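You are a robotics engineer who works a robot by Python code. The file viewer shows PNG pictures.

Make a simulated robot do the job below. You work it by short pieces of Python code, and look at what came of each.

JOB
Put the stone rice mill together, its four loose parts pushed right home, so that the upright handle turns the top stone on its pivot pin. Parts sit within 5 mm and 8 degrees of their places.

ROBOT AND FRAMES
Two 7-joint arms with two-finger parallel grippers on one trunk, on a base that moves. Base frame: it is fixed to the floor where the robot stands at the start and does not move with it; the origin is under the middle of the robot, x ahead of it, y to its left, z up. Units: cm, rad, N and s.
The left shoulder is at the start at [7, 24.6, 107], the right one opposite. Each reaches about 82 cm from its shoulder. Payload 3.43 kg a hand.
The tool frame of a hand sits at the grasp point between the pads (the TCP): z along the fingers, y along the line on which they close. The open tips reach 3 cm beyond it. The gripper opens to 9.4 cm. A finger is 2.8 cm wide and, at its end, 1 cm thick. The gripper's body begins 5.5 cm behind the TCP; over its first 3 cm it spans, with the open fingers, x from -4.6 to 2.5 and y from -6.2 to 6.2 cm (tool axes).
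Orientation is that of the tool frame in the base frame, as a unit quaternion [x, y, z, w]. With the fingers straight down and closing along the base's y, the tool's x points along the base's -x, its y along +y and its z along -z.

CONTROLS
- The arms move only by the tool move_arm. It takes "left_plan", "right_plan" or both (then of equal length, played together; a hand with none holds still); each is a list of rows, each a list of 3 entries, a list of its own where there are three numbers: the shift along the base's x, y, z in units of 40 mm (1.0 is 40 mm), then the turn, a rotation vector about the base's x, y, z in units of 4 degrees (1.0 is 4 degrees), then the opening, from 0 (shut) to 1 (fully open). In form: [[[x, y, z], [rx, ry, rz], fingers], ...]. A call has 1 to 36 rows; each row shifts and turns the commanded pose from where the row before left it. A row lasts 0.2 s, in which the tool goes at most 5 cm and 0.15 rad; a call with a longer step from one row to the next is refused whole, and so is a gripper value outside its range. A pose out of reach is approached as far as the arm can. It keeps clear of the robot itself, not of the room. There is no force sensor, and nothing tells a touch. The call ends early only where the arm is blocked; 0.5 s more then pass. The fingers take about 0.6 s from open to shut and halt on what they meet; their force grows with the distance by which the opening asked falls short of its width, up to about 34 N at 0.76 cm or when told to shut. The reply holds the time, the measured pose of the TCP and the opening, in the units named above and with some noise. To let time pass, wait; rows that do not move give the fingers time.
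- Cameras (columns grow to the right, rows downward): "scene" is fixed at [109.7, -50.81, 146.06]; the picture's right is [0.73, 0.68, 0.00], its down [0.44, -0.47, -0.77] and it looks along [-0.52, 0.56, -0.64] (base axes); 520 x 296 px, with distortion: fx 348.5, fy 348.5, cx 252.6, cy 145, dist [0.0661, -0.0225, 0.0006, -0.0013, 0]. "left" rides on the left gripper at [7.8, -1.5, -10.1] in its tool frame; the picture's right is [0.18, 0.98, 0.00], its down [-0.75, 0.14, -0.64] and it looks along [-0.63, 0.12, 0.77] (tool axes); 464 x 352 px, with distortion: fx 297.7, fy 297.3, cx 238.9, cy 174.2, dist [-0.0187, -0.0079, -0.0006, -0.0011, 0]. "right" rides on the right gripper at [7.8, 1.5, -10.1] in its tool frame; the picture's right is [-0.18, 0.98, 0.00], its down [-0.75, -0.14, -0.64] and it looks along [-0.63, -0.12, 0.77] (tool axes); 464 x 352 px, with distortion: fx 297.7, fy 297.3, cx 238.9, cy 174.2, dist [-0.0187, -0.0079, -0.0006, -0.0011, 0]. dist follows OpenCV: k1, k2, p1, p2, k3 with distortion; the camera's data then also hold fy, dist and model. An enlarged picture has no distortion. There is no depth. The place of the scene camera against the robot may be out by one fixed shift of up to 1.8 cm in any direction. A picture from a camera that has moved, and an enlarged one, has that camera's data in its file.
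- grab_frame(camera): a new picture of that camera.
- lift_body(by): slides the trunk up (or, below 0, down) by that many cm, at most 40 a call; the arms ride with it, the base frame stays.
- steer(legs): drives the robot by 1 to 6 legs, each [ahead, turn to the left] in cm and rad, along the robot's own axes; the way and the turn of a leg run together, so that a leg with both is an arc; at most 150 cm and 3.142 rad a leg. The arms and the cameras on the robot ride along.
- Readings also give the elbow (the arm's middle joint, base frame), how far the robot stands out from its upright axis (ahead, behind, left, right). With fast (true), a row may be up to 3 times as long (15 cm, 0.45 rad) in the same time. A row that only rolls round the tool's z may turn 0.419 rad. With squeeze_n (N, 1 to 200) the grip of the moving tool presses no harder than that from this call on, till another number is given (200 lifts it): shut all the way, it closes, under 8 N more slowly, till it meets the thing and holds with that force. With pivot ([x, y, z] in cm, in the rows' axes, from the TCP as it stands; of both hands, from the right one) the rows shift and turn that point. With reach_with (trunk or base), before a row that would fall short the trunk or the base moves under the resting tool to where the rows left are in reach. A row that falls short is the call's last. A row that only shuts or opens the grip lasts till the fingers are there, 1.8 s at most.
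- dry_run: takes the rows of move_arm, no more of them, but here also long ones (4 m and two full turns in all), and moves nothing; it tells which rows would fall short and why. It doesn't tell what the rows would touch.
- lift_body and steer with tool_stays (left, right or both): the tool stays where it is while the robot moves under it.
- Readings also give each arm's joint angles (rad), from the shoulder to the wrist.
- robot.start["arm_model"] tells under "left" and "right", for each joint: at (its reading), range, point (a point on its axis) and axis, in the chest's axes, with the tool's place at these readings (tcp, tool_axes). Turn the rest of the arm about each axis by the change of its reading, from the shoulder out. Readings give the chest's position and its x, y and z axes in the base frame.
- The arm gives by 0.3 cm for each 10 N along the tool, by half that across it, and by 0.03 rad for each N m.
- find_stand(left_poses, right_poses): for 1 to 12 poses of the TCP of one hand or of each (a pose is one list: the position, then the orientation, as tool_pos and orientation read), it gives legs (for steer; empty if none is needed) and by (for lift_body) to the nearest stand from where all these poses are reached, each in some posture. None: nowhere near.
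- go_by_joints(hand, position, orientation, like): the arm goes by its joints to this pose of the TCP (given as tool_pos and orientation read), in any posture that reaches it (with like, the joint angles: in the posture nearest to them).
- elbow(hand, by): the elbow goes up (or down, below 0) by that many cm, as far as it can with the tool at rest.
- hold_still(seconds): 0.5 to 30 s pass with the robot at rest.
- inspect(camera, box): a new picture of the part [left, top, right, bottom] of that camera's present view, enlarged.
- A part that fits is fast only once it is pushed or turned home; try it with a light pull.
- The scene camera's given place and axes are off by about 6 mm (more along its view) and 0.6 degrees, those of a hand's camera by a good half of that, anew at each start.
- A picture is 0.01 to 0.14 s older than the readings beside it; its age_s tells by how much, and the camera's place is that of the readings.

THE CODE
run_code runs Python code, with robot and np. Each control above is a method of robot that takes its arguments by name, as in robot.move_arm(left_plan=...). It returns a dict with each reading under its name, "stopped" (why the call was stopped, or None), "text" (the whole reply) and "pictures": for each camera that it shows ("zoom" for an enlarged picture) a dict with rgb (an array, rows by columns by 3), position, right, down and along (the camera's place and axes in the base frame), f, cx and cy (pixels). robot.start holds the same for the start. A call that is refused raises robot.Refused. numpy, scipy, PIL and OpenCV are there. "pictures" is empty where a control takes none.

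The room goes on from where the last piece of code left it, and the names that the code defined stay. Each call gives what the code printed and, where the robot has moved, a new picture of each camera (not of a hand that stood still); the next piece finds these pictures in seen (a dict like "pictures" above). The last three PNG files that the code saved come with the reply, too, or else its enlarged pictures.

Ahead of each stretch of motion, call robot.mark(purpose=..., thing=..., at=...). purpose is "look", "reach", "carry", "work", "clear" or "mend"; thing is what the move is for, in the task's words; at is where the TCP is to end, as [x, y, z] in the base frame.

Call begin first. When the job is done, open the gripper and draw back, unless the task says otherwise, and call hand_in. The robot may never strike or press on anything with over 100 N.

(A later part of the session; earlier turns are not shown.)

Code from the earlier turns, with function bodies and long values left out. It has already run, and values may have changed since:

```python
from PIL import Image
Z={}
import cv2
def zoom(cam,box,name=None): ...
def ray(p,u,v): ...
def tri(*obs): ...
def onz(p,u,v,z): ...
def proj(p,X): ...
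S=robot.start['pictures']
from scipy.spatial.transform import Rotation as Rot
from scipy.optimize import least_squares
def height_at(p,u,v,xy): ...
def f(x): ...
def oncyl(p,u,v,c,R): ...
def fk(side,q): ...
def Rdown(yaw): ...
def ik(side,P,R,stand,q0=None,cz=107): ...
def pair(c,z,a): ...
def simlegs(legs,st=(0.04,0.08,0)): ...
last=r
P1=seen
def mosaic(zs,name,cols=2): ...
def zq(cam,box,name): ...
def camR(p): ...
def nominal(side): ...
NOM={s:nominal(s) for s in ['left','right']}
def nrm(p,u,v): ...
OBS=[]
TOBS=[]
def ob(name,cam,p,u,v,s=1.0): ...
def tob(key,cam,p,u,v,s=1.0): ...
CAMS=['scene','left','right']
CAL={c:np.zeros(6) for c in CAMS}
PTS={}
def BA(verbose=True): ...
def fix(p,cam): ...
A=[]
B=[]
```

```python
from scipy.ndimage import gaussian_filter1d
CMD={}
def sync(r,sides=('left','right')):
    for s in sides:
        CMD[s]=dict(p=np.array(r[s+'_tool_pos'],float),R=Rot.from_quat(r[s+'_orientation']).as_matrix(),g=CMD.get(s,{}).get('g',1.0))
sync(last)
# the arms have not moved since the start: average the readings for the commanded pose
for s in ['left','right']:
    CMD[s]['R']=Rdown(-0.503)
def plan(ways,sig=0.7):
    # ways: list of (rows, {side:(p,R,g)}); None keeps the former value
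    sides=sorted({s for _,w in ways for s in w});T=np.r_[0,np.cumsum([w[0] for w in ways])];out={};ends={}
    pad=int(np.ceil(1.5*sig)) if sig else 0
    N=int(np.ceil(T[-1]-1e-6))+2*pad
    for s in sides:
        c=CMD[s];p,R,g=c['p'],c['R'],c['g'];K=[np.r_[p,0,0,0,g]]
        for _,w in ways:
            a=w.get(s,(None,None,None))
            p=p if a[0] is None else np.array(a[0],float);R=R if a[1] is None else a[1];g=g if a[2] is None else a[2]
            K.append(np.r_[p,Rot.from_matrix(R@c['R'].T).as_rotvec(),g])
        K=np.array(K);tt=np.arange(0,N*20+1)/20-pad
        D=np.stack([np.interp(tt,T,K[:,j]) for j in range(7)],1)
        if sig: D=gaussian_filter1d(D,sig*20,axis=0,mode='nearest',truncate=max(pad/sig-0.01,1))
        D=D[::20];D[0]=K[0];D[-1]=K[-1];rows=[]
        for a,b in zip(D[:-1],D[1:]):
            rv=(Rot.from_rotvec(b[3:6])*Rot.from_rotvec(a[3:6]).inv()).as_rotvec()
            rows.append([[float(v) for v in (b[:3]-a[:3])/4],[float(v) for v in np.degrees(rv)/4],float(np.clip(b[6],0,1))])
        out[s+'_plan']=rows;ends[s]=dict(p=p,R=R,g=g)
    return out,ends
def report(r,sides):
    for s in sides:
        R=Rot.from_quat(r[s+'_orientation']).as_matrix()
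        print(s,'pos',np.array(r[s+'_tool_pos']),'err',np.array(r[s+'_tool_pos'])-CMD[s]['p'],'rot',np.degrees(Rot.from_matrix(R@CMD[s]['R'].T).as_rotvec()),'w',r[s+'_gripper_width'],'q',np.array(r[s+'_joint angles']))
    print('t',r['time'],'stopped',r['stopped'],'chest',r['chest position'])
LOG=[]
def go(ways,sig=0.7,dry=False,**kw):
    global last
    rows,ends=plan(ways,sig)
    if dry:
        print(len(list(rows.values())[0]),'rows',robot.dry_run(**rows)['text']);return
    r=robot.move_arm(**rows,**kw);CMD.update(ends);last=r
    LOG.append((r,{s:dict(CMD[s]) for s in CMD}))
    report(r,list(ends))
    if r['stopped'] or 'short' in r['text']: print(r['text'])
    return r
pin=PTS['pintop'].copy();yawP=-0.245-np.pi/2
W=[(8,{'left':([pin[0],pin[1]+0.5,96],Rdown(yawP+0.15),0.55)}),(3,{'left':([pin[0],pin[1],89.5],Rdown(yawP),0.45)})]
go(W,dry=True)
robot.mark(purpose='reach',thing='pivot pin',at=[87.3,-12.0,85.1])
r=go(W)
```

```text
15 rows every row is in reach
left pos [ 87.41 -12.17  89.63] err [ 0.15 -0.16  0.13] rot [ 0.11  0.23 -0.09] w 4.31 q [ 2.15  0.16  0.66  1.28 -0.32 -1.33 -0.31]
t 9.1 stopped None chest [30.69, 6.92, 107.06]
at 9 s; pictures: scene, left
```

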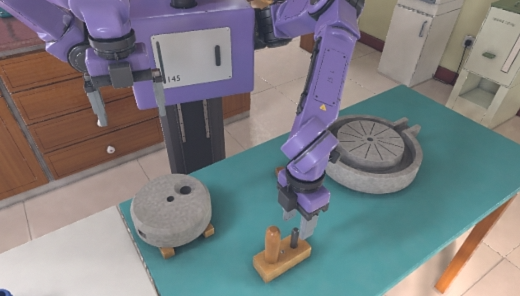

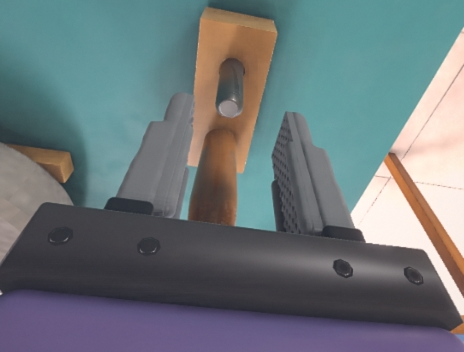

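```python
P2=seen
zoom('left',[160,0,320,150],'l2_pin')
zoom('scene',[255,195,335,265],'s2_pin')
print(proj(fix(Z['l2_pin'],'left'),[PTS['pintop'],PTS['rkNL'],PTS['rkFL']]))
```

```text
[[215.11 251.73]
 [146.4   34.72]
 [327.83  71.24]]
at 9 s; pictures: l2_pin.png, s2_pin.png
```

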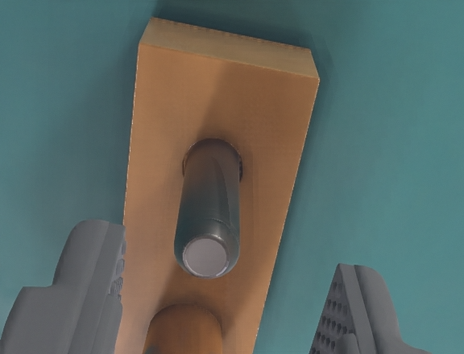

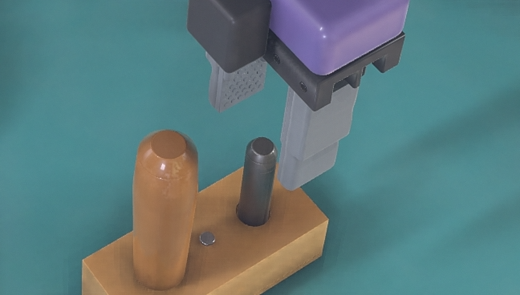

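```python
for a in [('pintop','left','l2_pin',205.5,256.5),('rkNL','left','l2_pin',138.5,43),('rkFL','left','l2_pin',320,79),('rkNLb','left','l2_pin',153,17),('rkFLb','left','l2_pin',311,49),('rkNLb','right','r1_rack',349,40),('pintop','scene','s2_pin',263,146),('htop','scene','s2_pin',168.5,145)]:
    ob(a[0],a[1],Z[a[2]],a[3],a[4],1.3)
import inspect as _i
def BA(verbose=True,pn=0.11):
    names=sorted({o[0] for o in OBS})
    poses=sorted({(o[1],)+tuple(np.round(o[2]['position'],2)) for o in OBS if o[1]!='scene'})
    X0=[]
    for n in names:
        A=np.zeros((3,3));b=np.zeros(3)
        for o in OBS:
            if o[0]==n:
                d=camR(o[2])@np.r_[o[3],1];d/=np.linalg.norm(d);M=np.eye(3)-np.outer(d,d);A+=M;b+=M@o[2]['position']
        X0.append(np.linalg.solve(A+1e-6*np.eye(3),b))
    x0=np.r_[np.concatenate([CAL[c] for c in CAMS]),[1.4,3.0,4.7,2.2,4.0,2.2,-6.3],np.ravel(X0),np.zeros(6*len(poses))]
    n0=25;n1=n0+3*len(names)
    Rs=[camR(o[2]) for o in OBS];ks=[None if o[1]=='scene' else poses.index((o[1],)+tuple(np.round(o[2]['position'],2))) for o in OBS];ni=[names.index(o[0]) for o in OBS]
    def f(x):
        cal={c:x[6*i:6*i+6] for i,c in enumerate(CAMS)};g=x[18:25];dR={c:Rot.from_rotvec(cal[c][3:]).as_matrix() for c in CAMS}
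        out=[]
        for o,R,k,j in zip(OBS,Rs,ks,ni):
            c=R.T@(x[n0+3*j:n0+3*j+3]-o[2]['position'])
            if k is not None:
                e=x[n1+6*k:n1+6*k+6];c=c-e[:3]-np.array([e[4]*c[2]-e[5]*c[1],e[5]*c[0]-e[3]*c[2],e[3]*c[1]-e[4]*c[0]])
            c=dR[o[1]].T@(c-cal[o[1]][:3]);out+=list((c[:2]/c[2]-o[3])/o[4])
        for key,cam,uv,s in TOBS:
            X=np.array([key[1]*g[0],key[2]*g[2],g[1]]) if key[0]=='tip' else np.array([g[3],key[2]*g[4+key[1]],g[6]])
            c=dR[cam].T@(NOM[cam][1].T@(X-NOM[cam][0])-cal[cam][:3]);out+=list((c[:2]/c[2]-uv)/s)
        out+=list(cal['scene'][:3]/1.0)+list(cal['scene'][3:]/0.008)
        for c in CAMS[1:]: out+=list(cal[c][:3]/0.25)+list(cal[c][3:]/0.005)
        out+=[(g[1]-3)/0.1,(g[2]-4.7)/0.03,(g[0]-1.4)/0.03]
        e=x[n1:].reshape(-1,6);out+=list(e[:,:3].ravel()/pn)+list(e[:,3:].ravel()/0.0015)
        return np.array(out)
    s=least_squares(f,x0,loss='soft_l1',f_scale=2)
    cov=np.linalg.inv(s.jac.T@s.jac);sd=np.sqrt(np.diag(cov))
    for i,c in enumerate(CAMS): CAL[c]=s.x[6*i:6*i+6]
    for i,n in enumerate(names): PTS[n]=s.x[n0+3*i:n0+3*i+3]
    if verbose:
        for c in CAMS: print(c,CAL[c][:3],np.degrees(CAL[c][3:]))
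        k=np.abs(s.fun).argmax()//2
        print('grip',s.x[18:25],'cost',round(s.cost,1),'maxres',np.abs(s.fun).max().round(1),OBS[k][:2] if k<len(OBS) else k-len(OBS))
        for i,n in enumerate(names): print(n,PTS[n],sd[n0+3*i:n0+3*i+3])
    return s
# the nominal mount is the mirror pair (7.8, +-1.5, -10.1)
for s_ in NOM: NOM[s_]=(np.array([7.8,-1.5 if s_=='left' else 1.5,-10.1]),NOM[s_][1])
sol=BA()
def toolcam(p,cam):
    # the picture with its camera given in the tool frame
    q=dict(p);q['position']=NOM[cam][0]+NOM[cam][1]@CAL[cam][:3]
    q['right'],q['down'],q['along']=(NOM[cam][1]@Rot.from_rotvec(CAL[cam][3:]).as_matrix()).T;return q
t=toolcam(Z['l2_pin'],'left')
for zz in [4.5,4.7,4.9]: print(onz(t,205.5,256.5,zz))
```

```text
scene [ 0.47  0.74 -0.26] [-0.27  0.34 -0.21]
left [0.28 0.06 0.04] [-0.09 -0.18 -0.35]
right [-0.45  0.09  0.45] [ 0.16 -0.24  0.07]
grip [ 1.37  2.96  4.74  2.36  3.94  2.17 -6.32] cost 14.1 maxres 1.8 23
ah3 [78.87  1.54 77.62] [0.13 0.12 0.25]
ah4 [77.05 -1.22 77.57] [0.13 0.12 0.24]
armhole [76.48  1.12 77.58] [0.13 0.12 0.24]
basehole [83.22 27.28 83.53] [0.22 0.19 0.28]
htop [ 85.69 -17.86  89.35] [0.09 0.11 0.18]
nail [ 86.42 -14.94  79.33] [0.1  0.1  0.23]
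pintop [ 87.15 -12.04  84.78] [0.09 0.09 0.18]
rkFL [90.26 -9.75 79.14] [0.1  0.09 0.22]
rkFLb [90.27 -9.74 75.82] [0.11 0.09 0.26]
rkNL [85.43 -8.58 79.19] [0.09 0.09 0.21]
rkNLb [85.49 -8.57 75.82] [0.1  0.09 0.23]
rkNR [ 82.62 -20.18  79.07] [0.1  0.11 0.22]
tophole [ 60.55 -24.45  83.89] [0.11 0.09 0.24]
[ 0.2  -0.45  4.5 ]
[ 0.09 -0.44  4.7 ]
[-0.01 -0.43  4.9 ]
at 9 s; pictures: none, as the robot has not moved
```

```python
print(onz(t,338,264,2.96),onz(t,126,225,2.96))
c=CMD['left'];tgt=c['p']+c['R']@np.array([0.05,-0.41,0]);tgt[2]=85.0
r=go([(3,{'left':(tgt,None,0.4)})],sig=0.6)
r=robot.move_arm(left_plan=[[[0,0,0],[0,0,0],0.0]]);CMD['left']['g']=0.0;last=r;report(r,['left'])
```

```text
[1.34 2.21 2.96] [ 1.38 -2.21  2.96]
left pos [ 86.9  -11.89  85.11] err [ 0.02 -0.03  0.11] rot [-0.02 -0.16 -0.18] w 3.82 q [ 2.09  0.15  0.62  1.31 -0.39 -1.21 -0.33]
t 10.5 stopped None chest [30.7, 6.91, 107.06]
left pos [ 86.94 -11.9   85.12] err [ 0.06 -0.04  0.12] rot [-0.02 -0.16  0.07] w 1.51 q [ 2.09  0.15  0.62  1.31 -0.39 -1.21 -0.33]
t 11.1 stopped None chest [30.69, 6.92, 107.06]
at 11 s; pictures: scene, left
```

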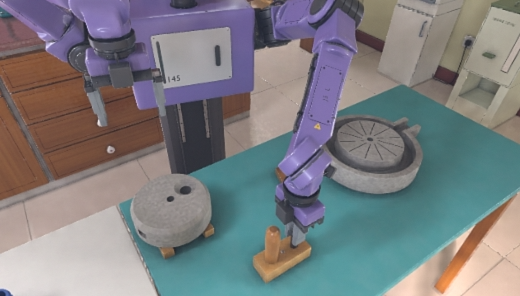

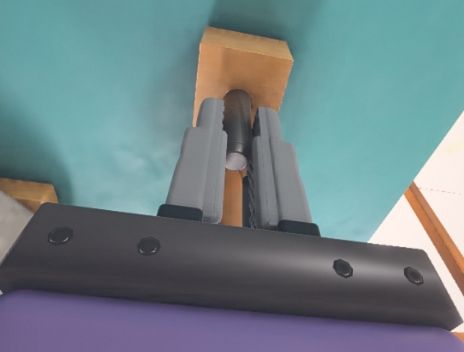

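```python
P3=seen
zq('left',[190,70,300,190],'l3_pin')
p0=CMD['left']['p'].copy();bh=PTS['basehole']
W=[(3,{'left':(p0+[0,0,6.0],None,0)}),(2,{'left':(p0+[-0.2,1.5,11.5],None,0)}),(9,{'left':([bh[0],bh[1]-1.5,97.0],Rdown(-1.6),0)}),(1.5,{'left':([bh[0]-0.1,bh[1],95.0],Rdown(-1.6),0)})]
go(W,dry=True)
robot.mark(purpose='carry',thing='pivot pin',at=[83.2,27.3,89.0])
r=go(W)
```

```text
20 rows every row is in reach
left pos [83.17 27.46 95.04] err [0.05 0.18 0.04] rot [-0.   -0.16 -0.27] w 1.51 q [ 2.7   1.83  0.78  2.15 -0.55 -2.58  0.37]
t 15.4 stopped None chest [30.75, 6.84, 107.03]
at 15 s; pictures: scene, left, 044_zoom.png
```

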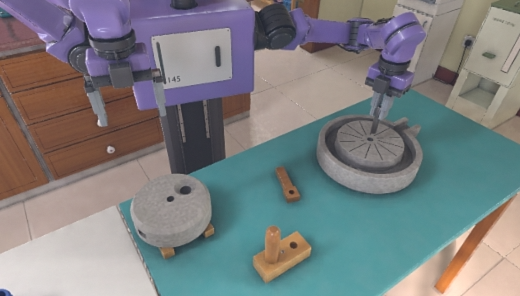

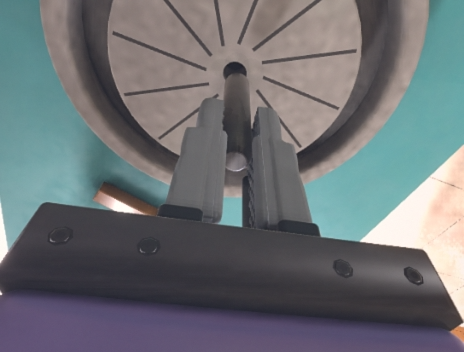

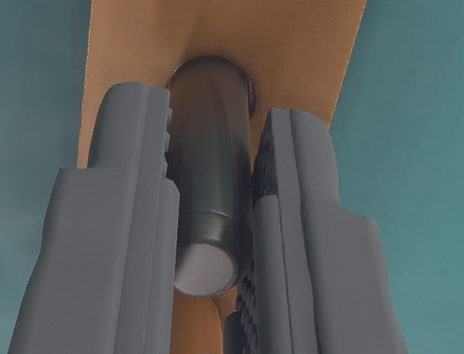

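```python
P4=seen
zoom('left',[185,30,285,110],'l4_pin')
zoom('scene',[335,95,415,160],'s4_pin')
zoom('left',[90,0,380,200],'l4_all')
```

```text
at 15 s; pictures: l4_pin.png, s4_pin.png, l4_all.png
```

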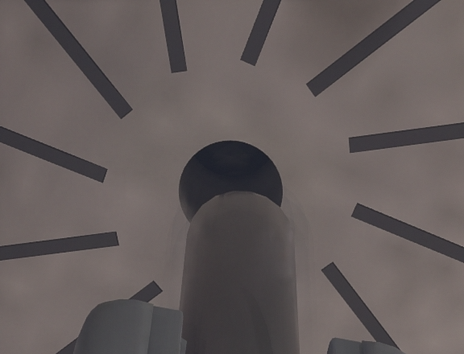

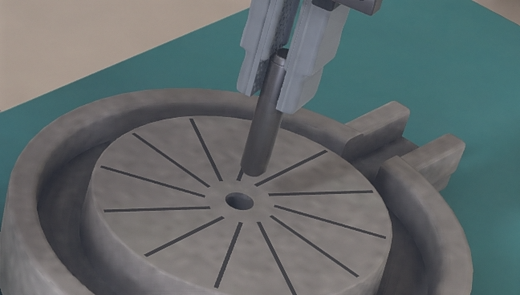

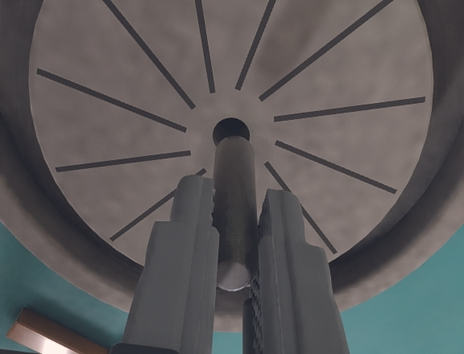

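```python
def assoc(prefix,cam,key,uvs,z,c,n=12,ph=None,s=1.3):
    out=[]
    for uv in uvs:
        X=onz(fix(Z[key],cam),*uv,z);a=np.degrees(np.arctan2(X[1]-c[1],X[0]-c[0]))%360
        out.append((round(a,1),round(np.hypot(*(X[:2]-c[:2])),2)))
        if ph is not None: ob(prefix+'%02d'%(int(round((a-ph)/30))%12),cam,Z[key],*uv,s)
    print(key,out)
g_l4=[(38,71),(56,169),(112,239),(334,251),(396,191),(425,99)]
g_s4=[(132,133),(191,118),(327,152),(372,192),(386,238),(358,276),(146,255),(104,211),(101,167)]
g_lb=[(216,169),(285,175),(336,207),(354,251),(340,292),(154,191),(117,231),(115,275),(143,312)]
for cam,key,g in [('left','l4_all',g_l4),('scene','s4_pin',g_s4),('left','l_base',g_lb)]: assoc('g',cam,key,g,83.53,bh)
t=toolcam(Z['l4_pin'],'left')
ends=np.array([onz(t,*uv,11.5) for uv in [(179,72),(248,63),(311,90),(350,145),(355,209),(327,265),(157,287),(118,238),(105,176),(127,115)]])
def circ(P):
    A=np.c_[2*P[:,:2],np.ones(len(P))];s=np.linalg.lstsq(A,(P[:,:2]**2).sum(1),rcond=None)[0];return s[:2],np.sqrt(s[2]+s[:2]@s[:2])
print('groove ring in tool',circ(ends))
print('hole',circ(np.array([onz(t,*uv,11.5) for uv in [(179,190),(190,159),(230,140.5),(268,156),(283,192),(187,218)]])))
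print('pin top tool',onz(toolcam(Z['l3_pin'],'left'),206,270,0.3))
f=fix(Z['s4_pin'],'scene');print('pin ends',height_at(f,282,52,[83.2,27.4]),height_at(f,253,169,[83.2,27.4]))
```

```text
l4_all [(np.float64(171.9), np.float64(8.48)), (np.float64(201.8), np.float64(8.66)), (np.float64(231.8), np.float64(8.76)), (np.float64(319.0), np.float64(8.78)), (np.float64(348.4), np.float64(8.84)), (np.float64(17.9), np.float64(8.7))]
s4_pin [(np.float64(169.9), np.float64(8.7)), (np.float64(139.5), np.float64(8.69)), (np.float64(79.0), np.float64(8.56)), (np.float64(49.4), np.float64(8.57)), (np.float64(19.6), np.float64(8.66)), (np.float64(350.1), np.float64(8.61)), (np.float64(259.5), np.float64(8.53)), (np.float64(229.7), np.float64(8.63)), (np.float64(200.1), np.float64(8.61))]
l_base [(np.float64(199.6), np.float64(8.6)), (np.float64(169.6), np.float64(8.62)), (np.float64(139.2), np.float64(8.6)), (np.float64(109.3), np.float64(8.61)), (np.float64(80.7), np.float64(8.62)), (np.float64(229.5), np.float64(8.54)), (np.float64(259.7), np.float64(8.6)), (np.float64(289.2), np.float64(8.58)), (np.float64(319.5), np.float64(8.51))]
groove ring in tool (array([-0.56, -0.11]), np.float64(2.112363429768811))
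hole (array([-0.55, -0.11]), np.float64(0.8728392151965002))
pin top tool [-0.11  0.07  0.3 ]
pin ends [83.15 27.38 94.51] [83.41 27.47 86.05]
at 15 s; pictures: none, as the robot has not moved
```

```python
import io,contextlib
with contextlib.redirect_stdout(io.StringIO()):
    for cam,key,g in [('left','l4_all',g_l4),('scene','s4_pin',g_s4),('left','l_base',g_lb)]: assoc('g',cam,key,g,83.53,bh,ph=19.6)
ob('basehole','left',Z['l4_pin'],231,187,1.5);ob('basehole','scene',Z['s4_pin'],239,201)
cnt={}
for o in OBS: cnt.setdefault(o[0],set()).add(tuple(np.round(o[2]['position'],0)))
OBS[:]=[o for o in OBS if len(cnt[o[0]])>1]
sol=BA()
t=toolcam(Z['l4_pin'],'left')
for zz in [11.3,11.5,11.7]:
    print(zz,circ(np.array([onz(t,*uv,zz) for uv in [(179,72),(248,63),(311,90),(350,145),(355,209),(327,265),(157,287),(118,238),(105,176),(127,115)]])))
# pin outline: distance of silhouette rays from a vertical axis at (x,y)
def axis_fit(t,uvs,sg,r=None):
    def f(v):
        out=[]
        for uv,s_ in zip(uvs,sg):
            o,d=ray(t,*uv);n=np.array([-d[1],d[0]]);n/=np.linalg.norm(n);out.append(s_*((v[:2]-o[:2])@n)-v[2])
        return out+[(v[2]-r)]
    return least_squares(f,[0,0,r]).x
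for uv in [(186,250),(182,300),(294,250),(297,320)]:
    o,d=ray(t,*uv);k=(0-o[0])/d[0];print(uv,o+k*d)
print('pin low end near edge',[onz(t,238,191,zz) for zz in (8.8,9.0,9.2)])
```

```text
scene [ 0.49  0.69 -0.25] [-0.29  0.33 -0.13]
left [0.29 0.06 0.02] [-0.1  -0.26 -0.33]
right [-0.46  0.09  0.44] [ 0.16 -0.23  0.09]
grip [ 1.37  2.97  4.75  2.39  3.92  2.16 -6.35] cost 16.7 maxres 1.8 22
ah3 [78.87  1.54 77.64] [0.1  0.12 0.21]
ah4 [77.05 -1.22 77.59] [0.1  0.11 0.21]
armhole [76.48  1.12 77.59] [0.1  0.12 0.21]
basehole [83.27 27.18 83.58] [0.1  0.1  0.18]
g00 [91.42 30.05 83.59] [0.13 0.12 0.19]
g02 [84.87 35.73 83.44] [0.14 0.16 0.21]
g04 [76.73 32.72 83.66] [0.13 0.14 0.21]
g05 [74.8  28.64 83.65] [0.11 0.11 0.18]
g06 [75.17 24.23 83.62] [0.1  0.11 0.18]
g07 [77.73 20.6  83.63] [0.1  0.11 0.18]
g08 [81.74 18.7  83.65] [0.11 0.12 0.19]
g10 [89.78 21.62 83.55] [0.14 0.13 0.23]
g11 [91.76 25.64 83.63] [0.12 0.12 0.19]
htop [ 85.67 -17.86  89.37] [0.09 0.1  0.17]
nail [ 86.4  -14.95  79.35] [0.09 0.1  0.21]
pintop [ 87.14 -12.05  84.79] [0.08 0.08 0.17]
rkFL [90.24 -9.75 79.16] [0.09 0.09 0.19]
rkFLb [90.26 -9.75 75.83] [0.09 0.09 0.22]
rkNL [85.42 -8.58 79.2 ] [0.09 0.08 0.19]
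rkNLb [85.48 -8.58 75.83] [0.09 0.09 0.2 ]
rkNR [ 82.6  -20.18  79.09] [0.1  0.1  0.21]
tophole [ 60.53 -24.45  83.94] [0.11 0.09 0.23]
11.3 (array([-0.48, -0.13]), np.float64(2.094041926340891))
11.5 (array([-0.56, -0.12]), np.float64(2.1141807616180275))
11.7 (array([-0.64, -0.11]), np.float64(2.1353584681909856))
(186, 250) [ 0.   -0.8   7.65]
(182, 300) [-0.   -0.78  6.06]
(294, 250) [0.   0.79 8.32]
(297, 320) [0.   0.78 6.06]
pin low end near edge [array([ 0.54, -0.16,  8.8 ]), array([ 0.46, -0.14,  9.  ]), array([ 0.38, -0.13,  9.2 ])]
at 15 s; pictures: none, as the robot has not moved
```

```python
c=CMD['left'];pt=c['p']+c['R']@np.array([-0.43,-0.12,0])
r=go([(1.5,{'left':([pt[0],pt[1],93.3],None,0)}),(3,{'left':([pt[0],pt[1],91.0],None,0)})],sig=0.6)
e=r['left_tool_pos'][2]-CMD['left']['p'][2]
if e<0.35:
    robot.mark(purpose='work',thing='pivot pin',at=[83.2,27.1,88.5])
    z=91.0
    while z>87.2:
        z-=0.9
        r=go([(2,{'left':([pt[0],pt[1],z],None,0)})],sig=0)
        if r['left_tool_pos'][2]-z>0.45 or r['stopped']: break
```

```text
left pos [83.06 26.99 91.01] err [0.07 0.13 0.01] rot [ 0.4  -0.25 -0.11] w 1.51 q [ 2.57  1.85  0.79  2.18 -0.77 -2.38  0.21]
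t 16.9 stopped None chest [30.78, 6.89, 106.85]
left pos [83.23 26.98 90.26] err [0.24 0.12 0.16] rot [ 0.56 -0.25 -0.27] w 1.51 q [ 2.57  1.86  0.76  2.18 -0.81 -2.35  0.19]
t 17.7 stopped None chest [30.79, 6.91, 106.85]
left pos [83.15 26.92 89.64] err [0.16 0.06 0.44] rot [ 0.56 -0.58 -0.11] w 1.51 q [ 2.57  1.87  0.74  2.18 -0.84 -2.33  0.17]
t 18.5 stopped None chest [30.63, 6.98, 106.8]
left pos [82.93 27.09 89.69] err [-0.06  0.23  1.39] rot [ 0.39 -1.06 -0.27] w 1.52 q [ 2.57  1.88  0.74  2.19 -0.86 -2.32  0.16]
t 19.3 stopped None chest [30.47, 6.93, 106.84]
at 19 s; pictures: scene, right, left
```

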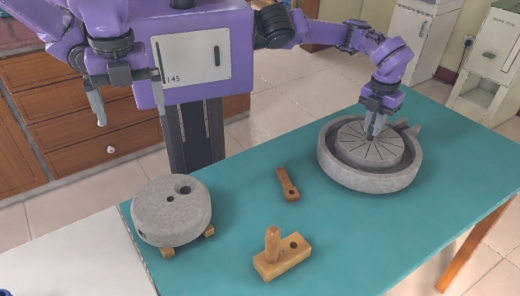

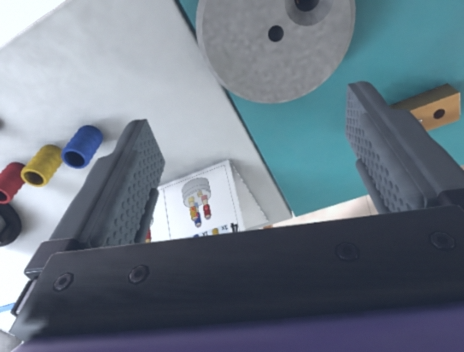

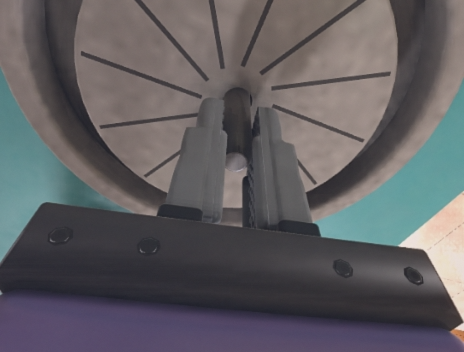

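```python
P5=seen
zq('scene',[335,95,415,160],'s5_pin');zq('left',[185,60,285,180],'l5_pin')
r=go([(3,{'left':([pt[0]+0.05,pt[1]+0.05,90.05],None,0)})],sig=0)
zq('scene',[335,95,415,160],'s5b_pin');zq('left',[185,60,285,180],'l5b_pin')
mosaic([Z['s5_pin'],Z['l5_pin'],Z['s5b_pin'],Z['l5b_pin']],'m')
```

```text
left pos [83.15 26.84 90.06] err [ 0.11 -0.07  0.01] rot [ 0.4  -0.09 -0.27] w 1.52 q [ 2.56  1.86  0.76  2.18 -0.82 -2.33  0.18]
t 20.3 stopped None chest [30.8, 6.89, 106.81]
at 20 s; pictures: scene, right, m.png
```

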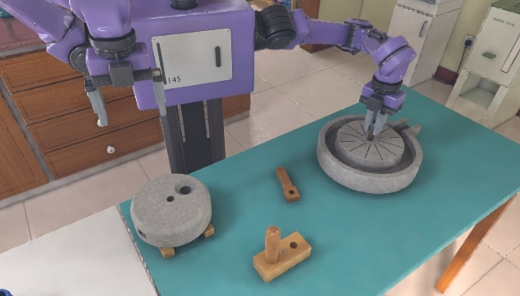

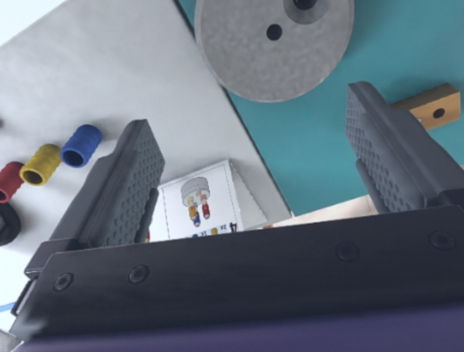

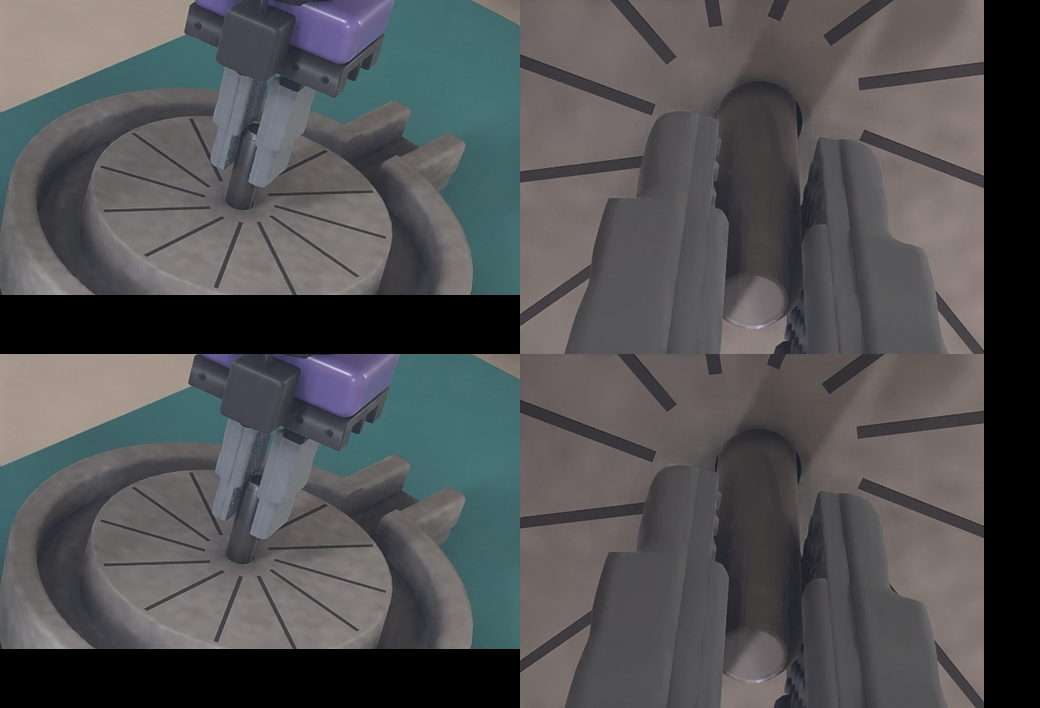

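```python
a=Z['l4_pin']['rgb'][120:240,160:300].astype(float)
a=cv2.GaussianBlur(a,(0,0),1.0)
lo,hi=np.percentile(a,1),np.percentile(a,1)+35
a=np.clip((a-lo)/(hi-lo),0,1)*255
Image.fromarray(cv2.resize(a.astype(np.uint8),None,fx=5,fy=5,interpolation=cv2.INTER_CUBIC)).save('a.png')
t=toolcam(Z['l4_pin'],'left')
for d in [0,2,2.5,3,3.5,4,4.5]:
    print(d,proj(t,[-0.55-0.87,-0.12,11.5+d]),(proj(t,[-0.55-0.87,-0.12,11.5+d])-[160,120])*5)
for k in ['s5_pin','s5b_pin']: print(k,Z[k]['f'])
```

```text
0 [[222.09 241.45]] [[310.44 607.26]]
2 [[224.57 196.77]] [[322.83 383.87]]
2.5 [[225.14 186.48]] [[325.69 332.4 ]]
3 [[225.69 176.5 ]] [[328.46 282.51]]
3.5 [[226.23 166.83]] [[331.14 234.15]]
4 [[226.75 157.45]] [[333.75 187.23]]
4.5 [[227.25 148.34]] [[336.27 141.7 ]]
s5_pin 1589.0
s5b_pin 1589.0
at 20 s; pictures: a.png
```

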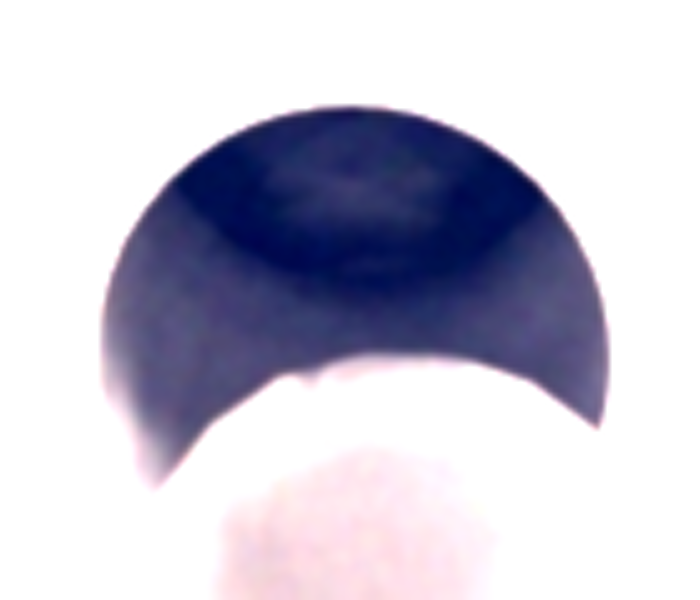

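```python
def draw(p,curves,name,sc_=2):
    im=cv2.resize(p['rgb'],None,fx=sc_,fy=sc_,interpolation=cv2.INTER_CUBIC).copy()
    for C in curves:
        for uv in proj(p,C):
            if abs(uv[0])<5000 and abs(uv[1])<5000: cv2.circle(im,(int(round((uv[0]+.5)*sc_-.5)),int(round((uv[1]+.5)*sc_-.5))),1,(255,0,0),-1)
    if name: Image.fromarray(im).save(name+'.png')
    return dict(rgb=im)
def ring(c,R,z,n=90):
    a=np.linspace(0,2*np.pi,n,endpoint=False);return np.c_[c[0]+R*np.cos(a),c[1]+R*np.sin(a),np.full(n,z)]
th=PTS['tophole']
f=fix(Z['r1_top'],'right')
print('top face',circ(np.array([onz(f,*uv,83.94) for uv in [(30,70),(38,155),(75,228),(140,282),(215,302),(300,283),(385,210),(425,130),(436,60)]])))
f=fix(Z['r_top'],'right')
print('top face',circ(np.array([onz(f,*uv,83.94) for uv in [(221,106),(160,117),(110,152),(290,121),(337,163),(352,212),(330,265),(225,310),(140,287)]])))
draw(f,[ring(th,8.3,83.94),ring(th,9.1,83.14),ring(th,9.1,77.9)],'a')
draw(fix(Z['top'],'scene'),[ring(th,8.3,83.94),ring(th,9.1,83.14),ring(th,9.1,77.9)],'b')
draw(fix(Z['base'],'scene'),[ring(PTS['basehole'],9.1,83.58),ring(PTS['basehole'],14.2,82.4),ring(PTS['basehole'],12.5,82.4)],'c')
```

```text
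top face (array([ 60.56, -24.35]), np.float64(8.201411953283085))
top face (array([ 60.5 , -24.41]), np.float64(8.153574560150782))
at 20 s; pictures: a.png, b.png, c.png
```

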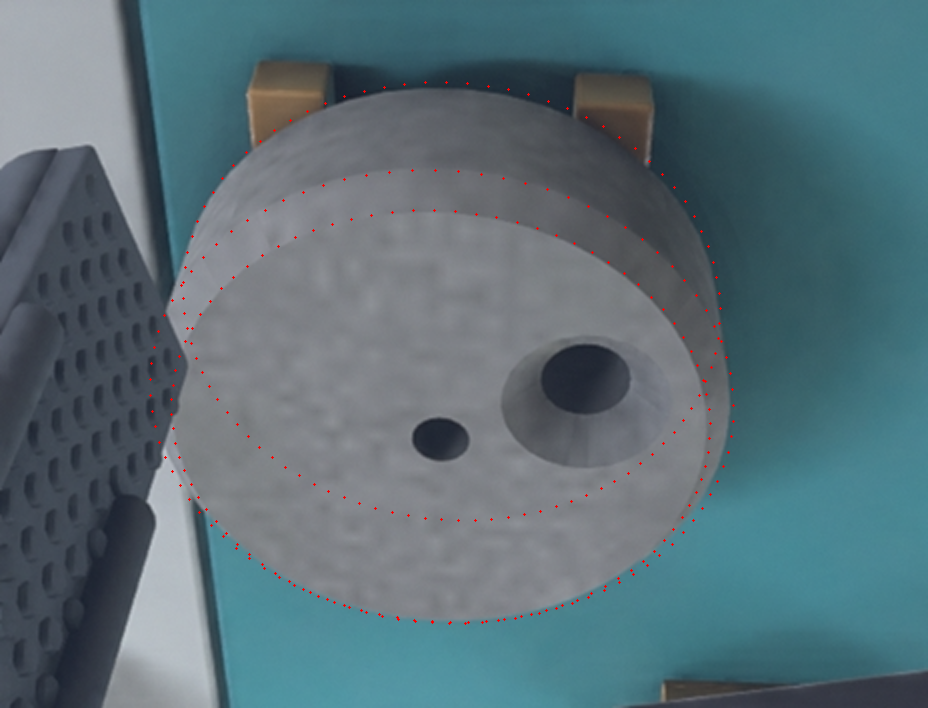

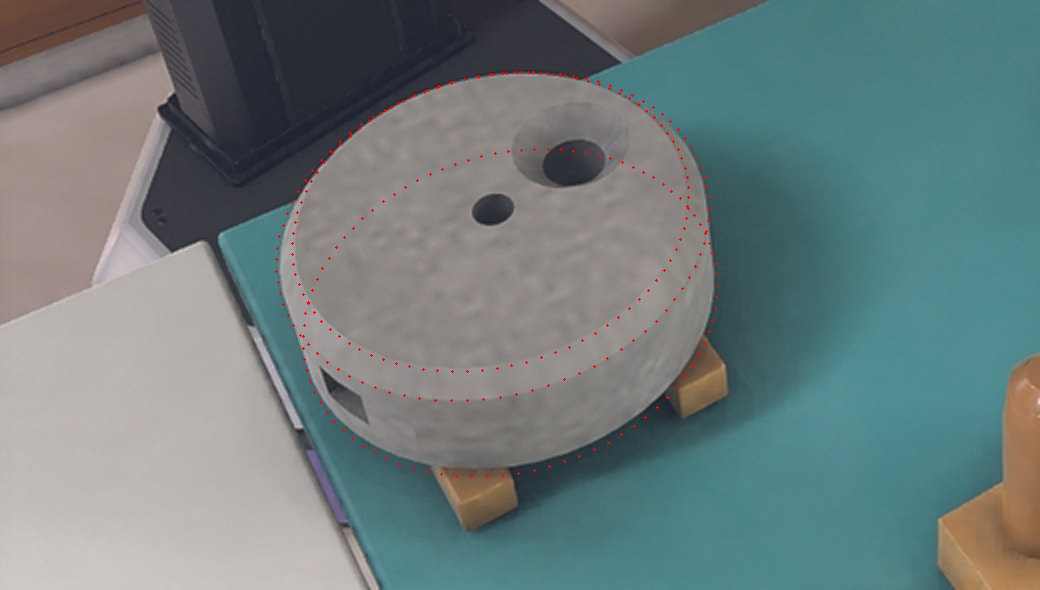

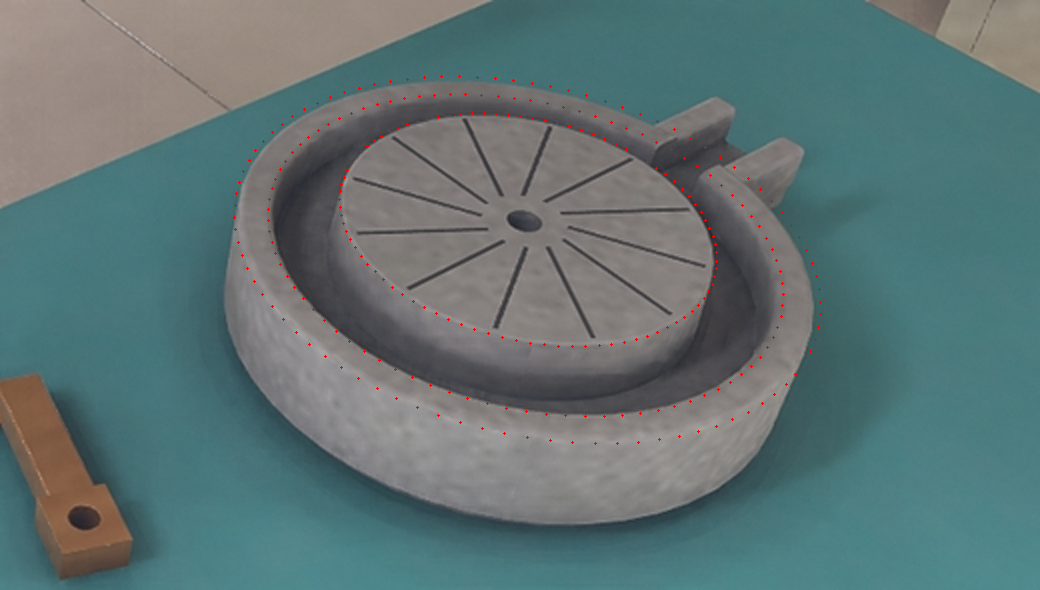

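```python
robot.mark(purpose='work',thing='pivot pin',at=[83.2,27.0,89.6])
p1=np.array([pt[0]+0.08,pt[1]+0.1,89.35])
r=go([(2,{'left':(p1,None,0)})],sig=0)
robot.mark(purpose='clear',thing='pivot pin',at=[83.1,27.0,96])
r=robot.move_arm(left_plan=[[[0,0,0],[0,0,0],0.4]]);CMD['left']['g']=0.4;report(r,['left'])
th=np.array([60.53,-24.42])
for uv in [(175,140),(213,167),(220,193),(184,166)]:
    X=oncyl(fix(Z['s_sock'],'scene'),*uv,th,9.0);print(X.round(2),np.degrees(np.arctan2(X[1]-th[1],X[0]-th[0])))
LEAN=np.radians(1.5)
def hold(c,z,a,d,lean=LEAN,g=1.0):
    u=np.array([-np.sin(a),np.cos(a)]);Ry=Rot.from_euler('y',-lean).as_matrix()
    return {'left':(np.r_[np.array(c[:2])+d*u,z],Rdown(a-np.pi/2)@Ry,g),'right':(np.r_[np.array(c[:2])-d*u,z],Rdown(a+np.pi/2)@Ry,g)}
print(hold(th,81.6,-0.1,10)['left'][1])
print([ (np.array(L[0]['right_tool_pos'])-CMD['right']['p']) for L in LOG])
```

```text
left pos [83.05 27.1  89.8 ] err [-0.02  0.14  0.45] rot [-0.   -0.32 -0.27] w 1.52 q [ 2.56  1.87  0.76  2.18 -0.84 -2.33  0.16]
t 21.1 stopped None chest [30.79, 6.86, 106.84]
left pos [83.26 27.03 89.44] err [0.19 0.07 0.09] rot [-0.4   0.09 -0.11] w 3.81 q [ 2.56  1.88  0.75  2.18 -0.84 -2.32  0.15]
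t 21.7 stopped None chest [30.9, 6.81, 106.82]
[ 60.37 -33.42  81.65] -90.98682719305319
[ 62.88 -33.11  81.72] -74.84295574497159
[ 62.8  -33.13  79.72] -75.42182068842082
[ 60.4  -33.42  79.74] -90.81447535776537
[[ 0.1   1.   -0.  ]
 [ 0.99 -0.1  -0.03]
 [-0.03  0.   -1.  ]]
[array([ 0.01, -0.03,  0.01]), array([ 0.01, -0.04,  0.01]), array([ 0.02, -0.02,  0.  ]), array([0.01, 0.05, 0.04]), array([-0.07,  0.09,  0.12]), array([-0.03, -0.03, -0.03]), array([-0.28, -0.11,  0.08]), array([0.  , 0.09, 0.14]), array([-0.07, -0.03,  0.18])]
at 22 s; pictures: scene, left
```

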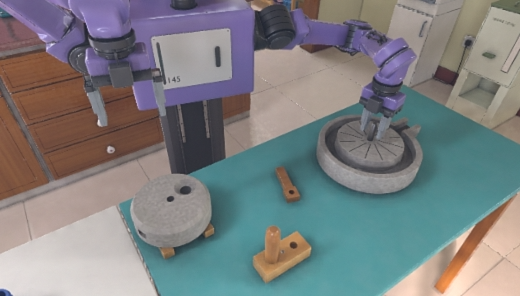

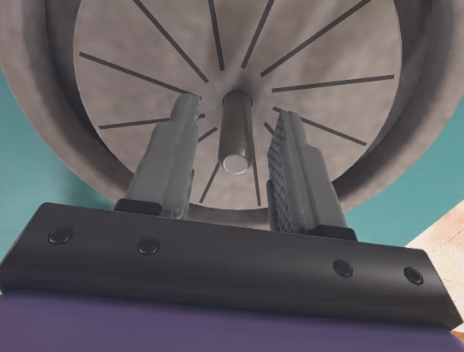

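```python
P6=seen
zq('left',[185,60,285,180],'l6_pin');zq('scene',[335,95,415,160],'s6_pin')
a0=-0.1
pl=CMD['left']['p'].copy();pr=CMD['right']['p'].copy()
hi=hold(th,89.5,a0,10.2);lo=hold(th,81.6,a0,9.9)
W=[(3,{'left':(pl+[0,0,6.5],None,0.55),'right':(pr+[0.5,-1.8,-3],Rdown(-0.503+0.40),1.0)}),
   (12,{'left':(hi['left'][0]+[0.3,1,2],hi['left'][1],1.0),'right':hi['right']}),
   (1.2,hold(th,87,a0,10.1)),(2.5,lo)]
go(W,dry=True)
```

```text
23 rows every row is in reach
at 22 s; pictures: scene, 065_zoom.png, 066_zoom.png
```

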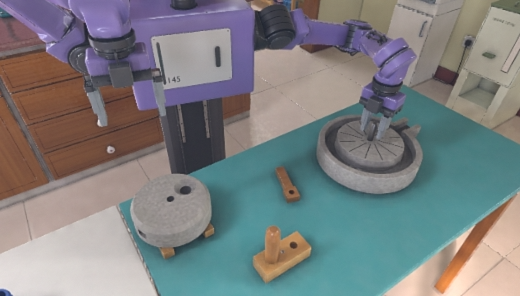

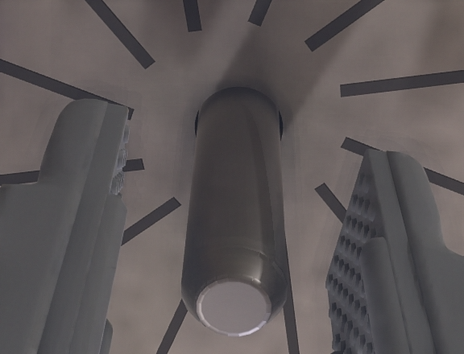

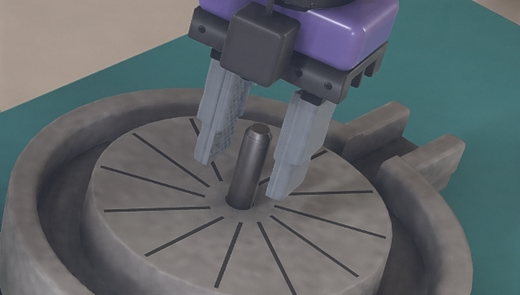

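```python
robot.mark(purpose='reach',thing='top stone',at=[59.6,-33.4,81.6])
r=go(W)
```

```text
left pos [ 61.58 -14.61  81.62] err [ 0.06 -0.04  0.02] rot [0.12 0.   0.05] w 9.31 q [ 2.    0.11  1.03  1.88 -0.95 -1.15  0.72]
right pos [ 59.62 -34.38  81.78] err [ 0.08 -0.11  0.18] rot [ 0.37 -0.02 -0.27] w 9.39 q [ 1.81  0.99  1.11  1.99 -1.09 -1.51 -0.57]
t 26.7 stopped None chest [30.73, 6.75, 107.01]
at 27 s; pictures: scene, right, left
```

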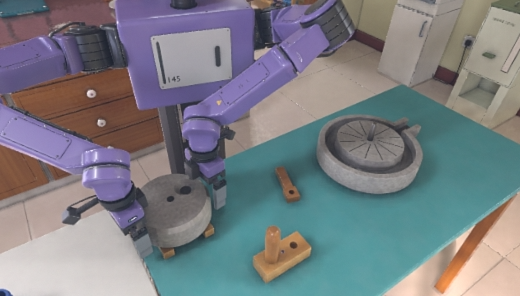

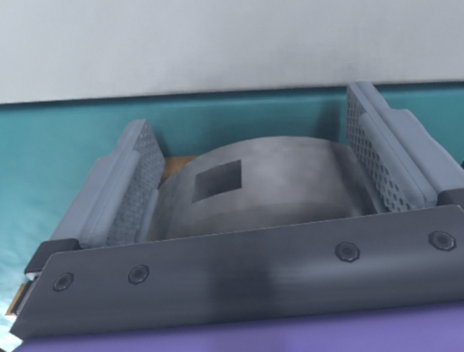

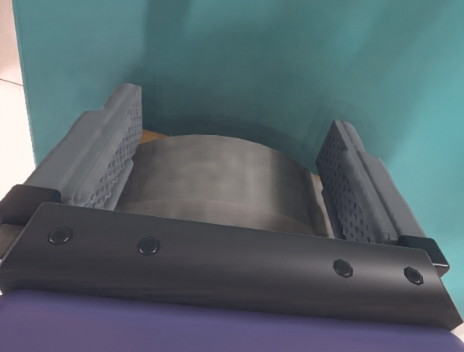

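```python
P7=seen
zq('right',[140,90,380,250],'r7');zq('left',[105,90,345,250],'l7');zq('right',[180,145,260,215],'r7_sock');zq('scene',[110,150,250,270],'s7')
Ry_=lambda z0:[ring(th,9.0,z0,180),ring(th,9.0,83.14,180)]
mosaic([draw(fix(Z['r7'],'right'),Ry_(78.1),None,1),draw(fix(Z['l7'],'left'),Ry_(78.1),None,1),Z['r7_sock'],Z['s7']],'m')
```

```text
at 27 s; pictures: m.png
```

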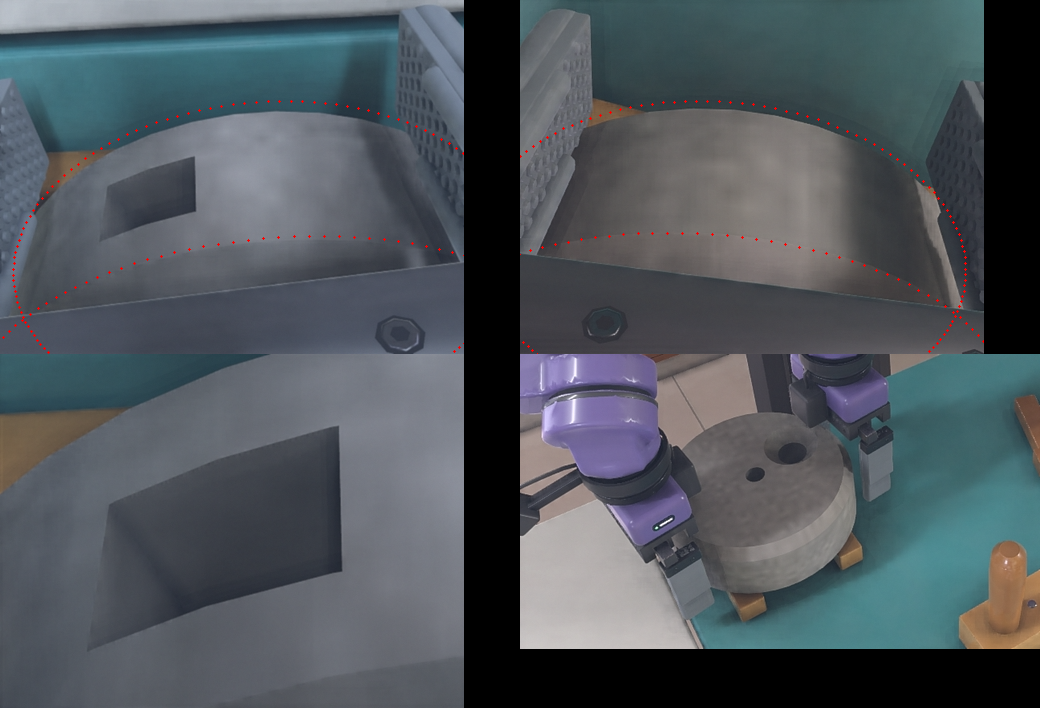

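```python
f=fix(Z['r7_sock'],'right')
for uv in [(109,150),(339,72),(342,217),(88,297)]:
    X=oncyl(f,*uv,th,9.0);print(X.round(2),np.degrees(np.arctan2(X[1]-th[1],X[0]-th[0])))
print(oncyl(fix(Z['r7'],'right'),280,111,th,9.0),oncyl(fix(Z['l7'],'left'),190,109,th,9.0))
def gap(r):
    d=np.linalg.norm(np.array(r['left_tool_pos'])-r['right_tool_pos'])
    pl=fk('left',r['left_joint angles'])[0];pr=fk('right',r['right_joint angles'])[0]
    print('TCP distance',round(d,2),'by joints',np.linalg.norm(pl-pr).round(2),'commanded',np.linalg.norm(CMD['left']['p']-CMD['right']['p']).round(2))
gap(last)
robot.mark(purpose='reach',thing='top stone',at=[59.7,-32.9,81.6])
r=go([(4,hold(th,81.55,a0,8.6))],sig=0.6);gap(r)
```

```text
[ 62.82 -33.12  80.07] -75.24522852780488
[ 60.36 -33.42  80.09] -91.10901068612185
[ 60.35 -33.42  82.06] -91.12713128544765
[ 62.8  -33.13  82.06] -75.38595205148364
[ 58.09 -33.08  78.59] [ 60.01 -15.43  78.5 ]
TCP distance 19.87 by joints 19.92 commanded 19.8
left pos [ 61.4  -15.42  81.66] err [0.01 0.44 0.11] rot [ 0.77 -0.04 -0.43] w 9.37 q [ 1.99  0.07  1.04  1.83 -0.92 -1.18  0.69]
right pos [ 59.5  -33.36  81.66] err [-0.17 -0.38  0.11] rot [-0.68  0.1   0.38] w 9.39 q [ 1.82  0.97  1.1   2.01 -1.1  -1.51 -0.54]
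t 28.1 stopped None chest [30.67, 6.9, 107.11]
TCP distance 18.04 by joints 18.0 commanded 17.2
at 28 s; pictures: scene, right, left
```

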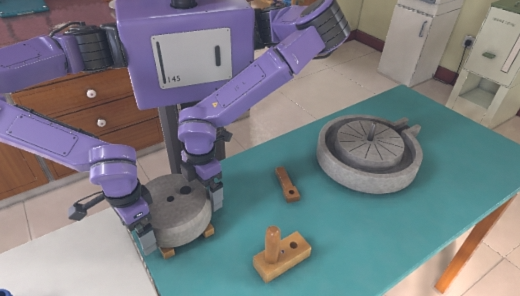

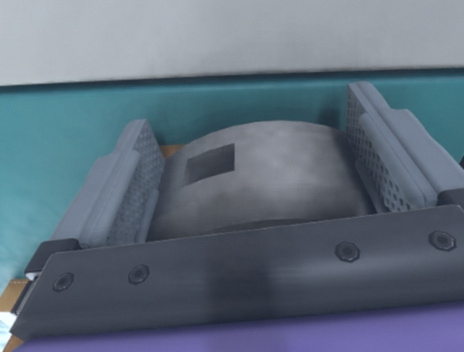

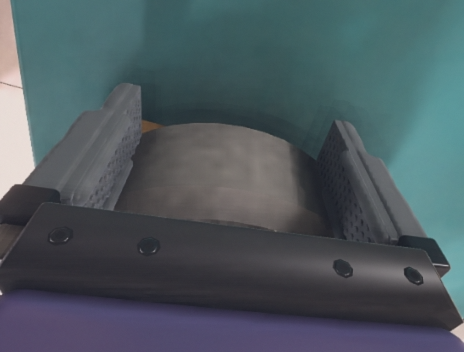

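```python
P8=seen
zq('right',[140,90,380,250],'r8');zq('left',[105,90,345,250],'l8')
robot.mark(purpose='carry',thing='top stone',at=[78.9,19.3,87.1])
D=8.45
r=go([(1,hold(th,81.55,a0,D)),(4,hold(th,83.6,a0,D))],sig=0.5);gap(r)
zq('right',[140,90,380,250],'r9');zq('left',[105,90,345,250],'l9')
mosaic([Z['r8'],Z['l8'],Z['r9'],Z['l9']],'m')
```

```text
left pos [ 61.46 -15.58  83.11] err [ 0.09  0.43 -0.49] rot [ 1.49 -0.15 -0.11] w 9.41 q [ 2.03  0.08  1.05  1.84 -0.87 -1.21  0.7 ]
right pos [ 59.6  -33.46  83.17] err [-0.09 -0.63 -0.43] rot [-1.32  0.3   0.14] w 9.39 q [ 1.84  0.97  1.12  2.03 -1.07 -1.56 -0.51]
t 30.1 stopped None chest [30.81, 6.7, 107.01]
TCP distance 17.98 by joints 17.93 commanded 16.9
at 30 s; pictures: scene, right, left, m.png
```

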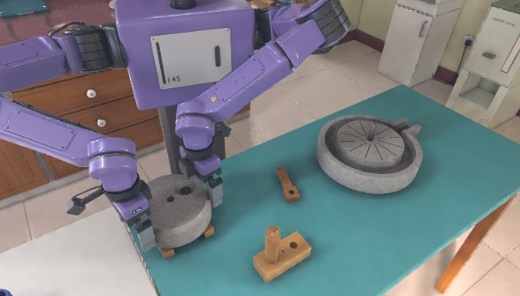

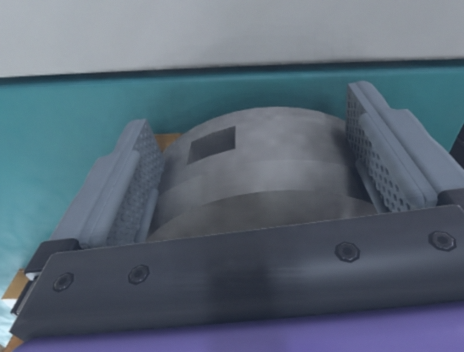

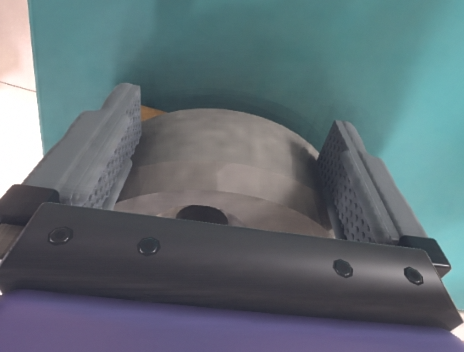

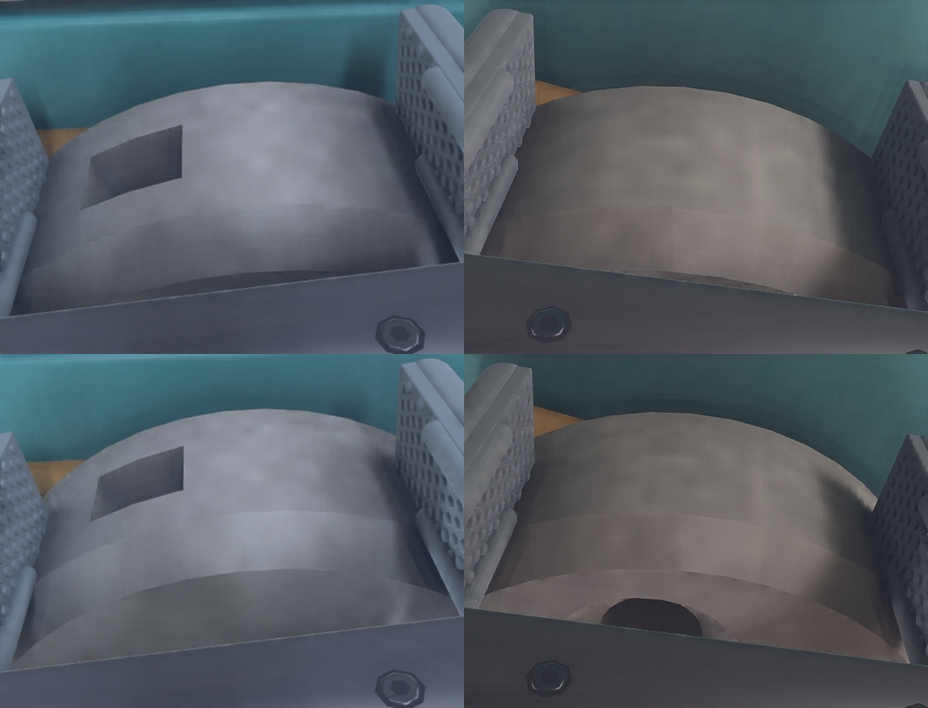

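```python
P9=seen
zq('scene',[110,150,250,270],'s9')
for k,uvs in [('r8',[(182,125),(181,177),(270,82)]),('r9',[(183,447-354),(183,490-354),(270,409-354)])]:
    f=fix(Z[k],'right');print(k,[oncyl(f,*uv,th,9.0).round(2) for uv in uvs])
mosaic([Z['s7'],Z['s9']],'m')
d=np.abs(Z['s7']['rgb'].astype(int)-Z['s9']['rgb']).sum(2)
Image.fromarray(cv2.resize(np.clip(d*3,0,255).astype(np.uint8),None,fx=2,fy=2)).save('a.png')
for i in range(3): print(LOG[-1-i][0]['left_tool_pos'],LOG[-1-i][0]['right_tool_pos'],fk('left',LOG[-1-i][0]['left_joint angles'])[0],fk('right',LOG[-1-i][0]['right_joint angles'])[0],LOG[-1-i][0]['chest position'],LOG[-1-i][0]['chest axes'][2])
```

```text
r8 [array([ 60.41, -33.42,  80.01]), array([ 60.41, -33.42,  81.96]), array([ 58.17, -33.11,  78.55])]
r9 [array([ 60.47, -33.42,  80.08]), array([ 60.45, -33.42,  82.01]), array([ 58.1 , -33.08,  78.65])]
[61.46, -15.58, 83.11] [59.6, -33.46, 83.17] [ 37.65  -4.76 -23.86] [ 44.78 -21.22 -23.75] [30.81, 6.7, 107.01] [0.0005, -0.0013, 1.0]
[61.4, -15.42, 81.66] [59.5, -33.36, 81.66] [ 37.65  -4.8  -25.46] [ 44.79 -21.33 -25.39] [30.67, 6.9, 107.11] [-0.0007, 0.0006, 1.0]
[61.58, -14.61, 81.62] [59.62, -34.38, 81.78] [ 37.28  -3.94 -25.37] [ 45.23 -22.21 -25.35] [30.73, 6.75, 107.01] [0.0, -0.0002, 1.0]
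at 30 s; pictures: m.png, a.png
```

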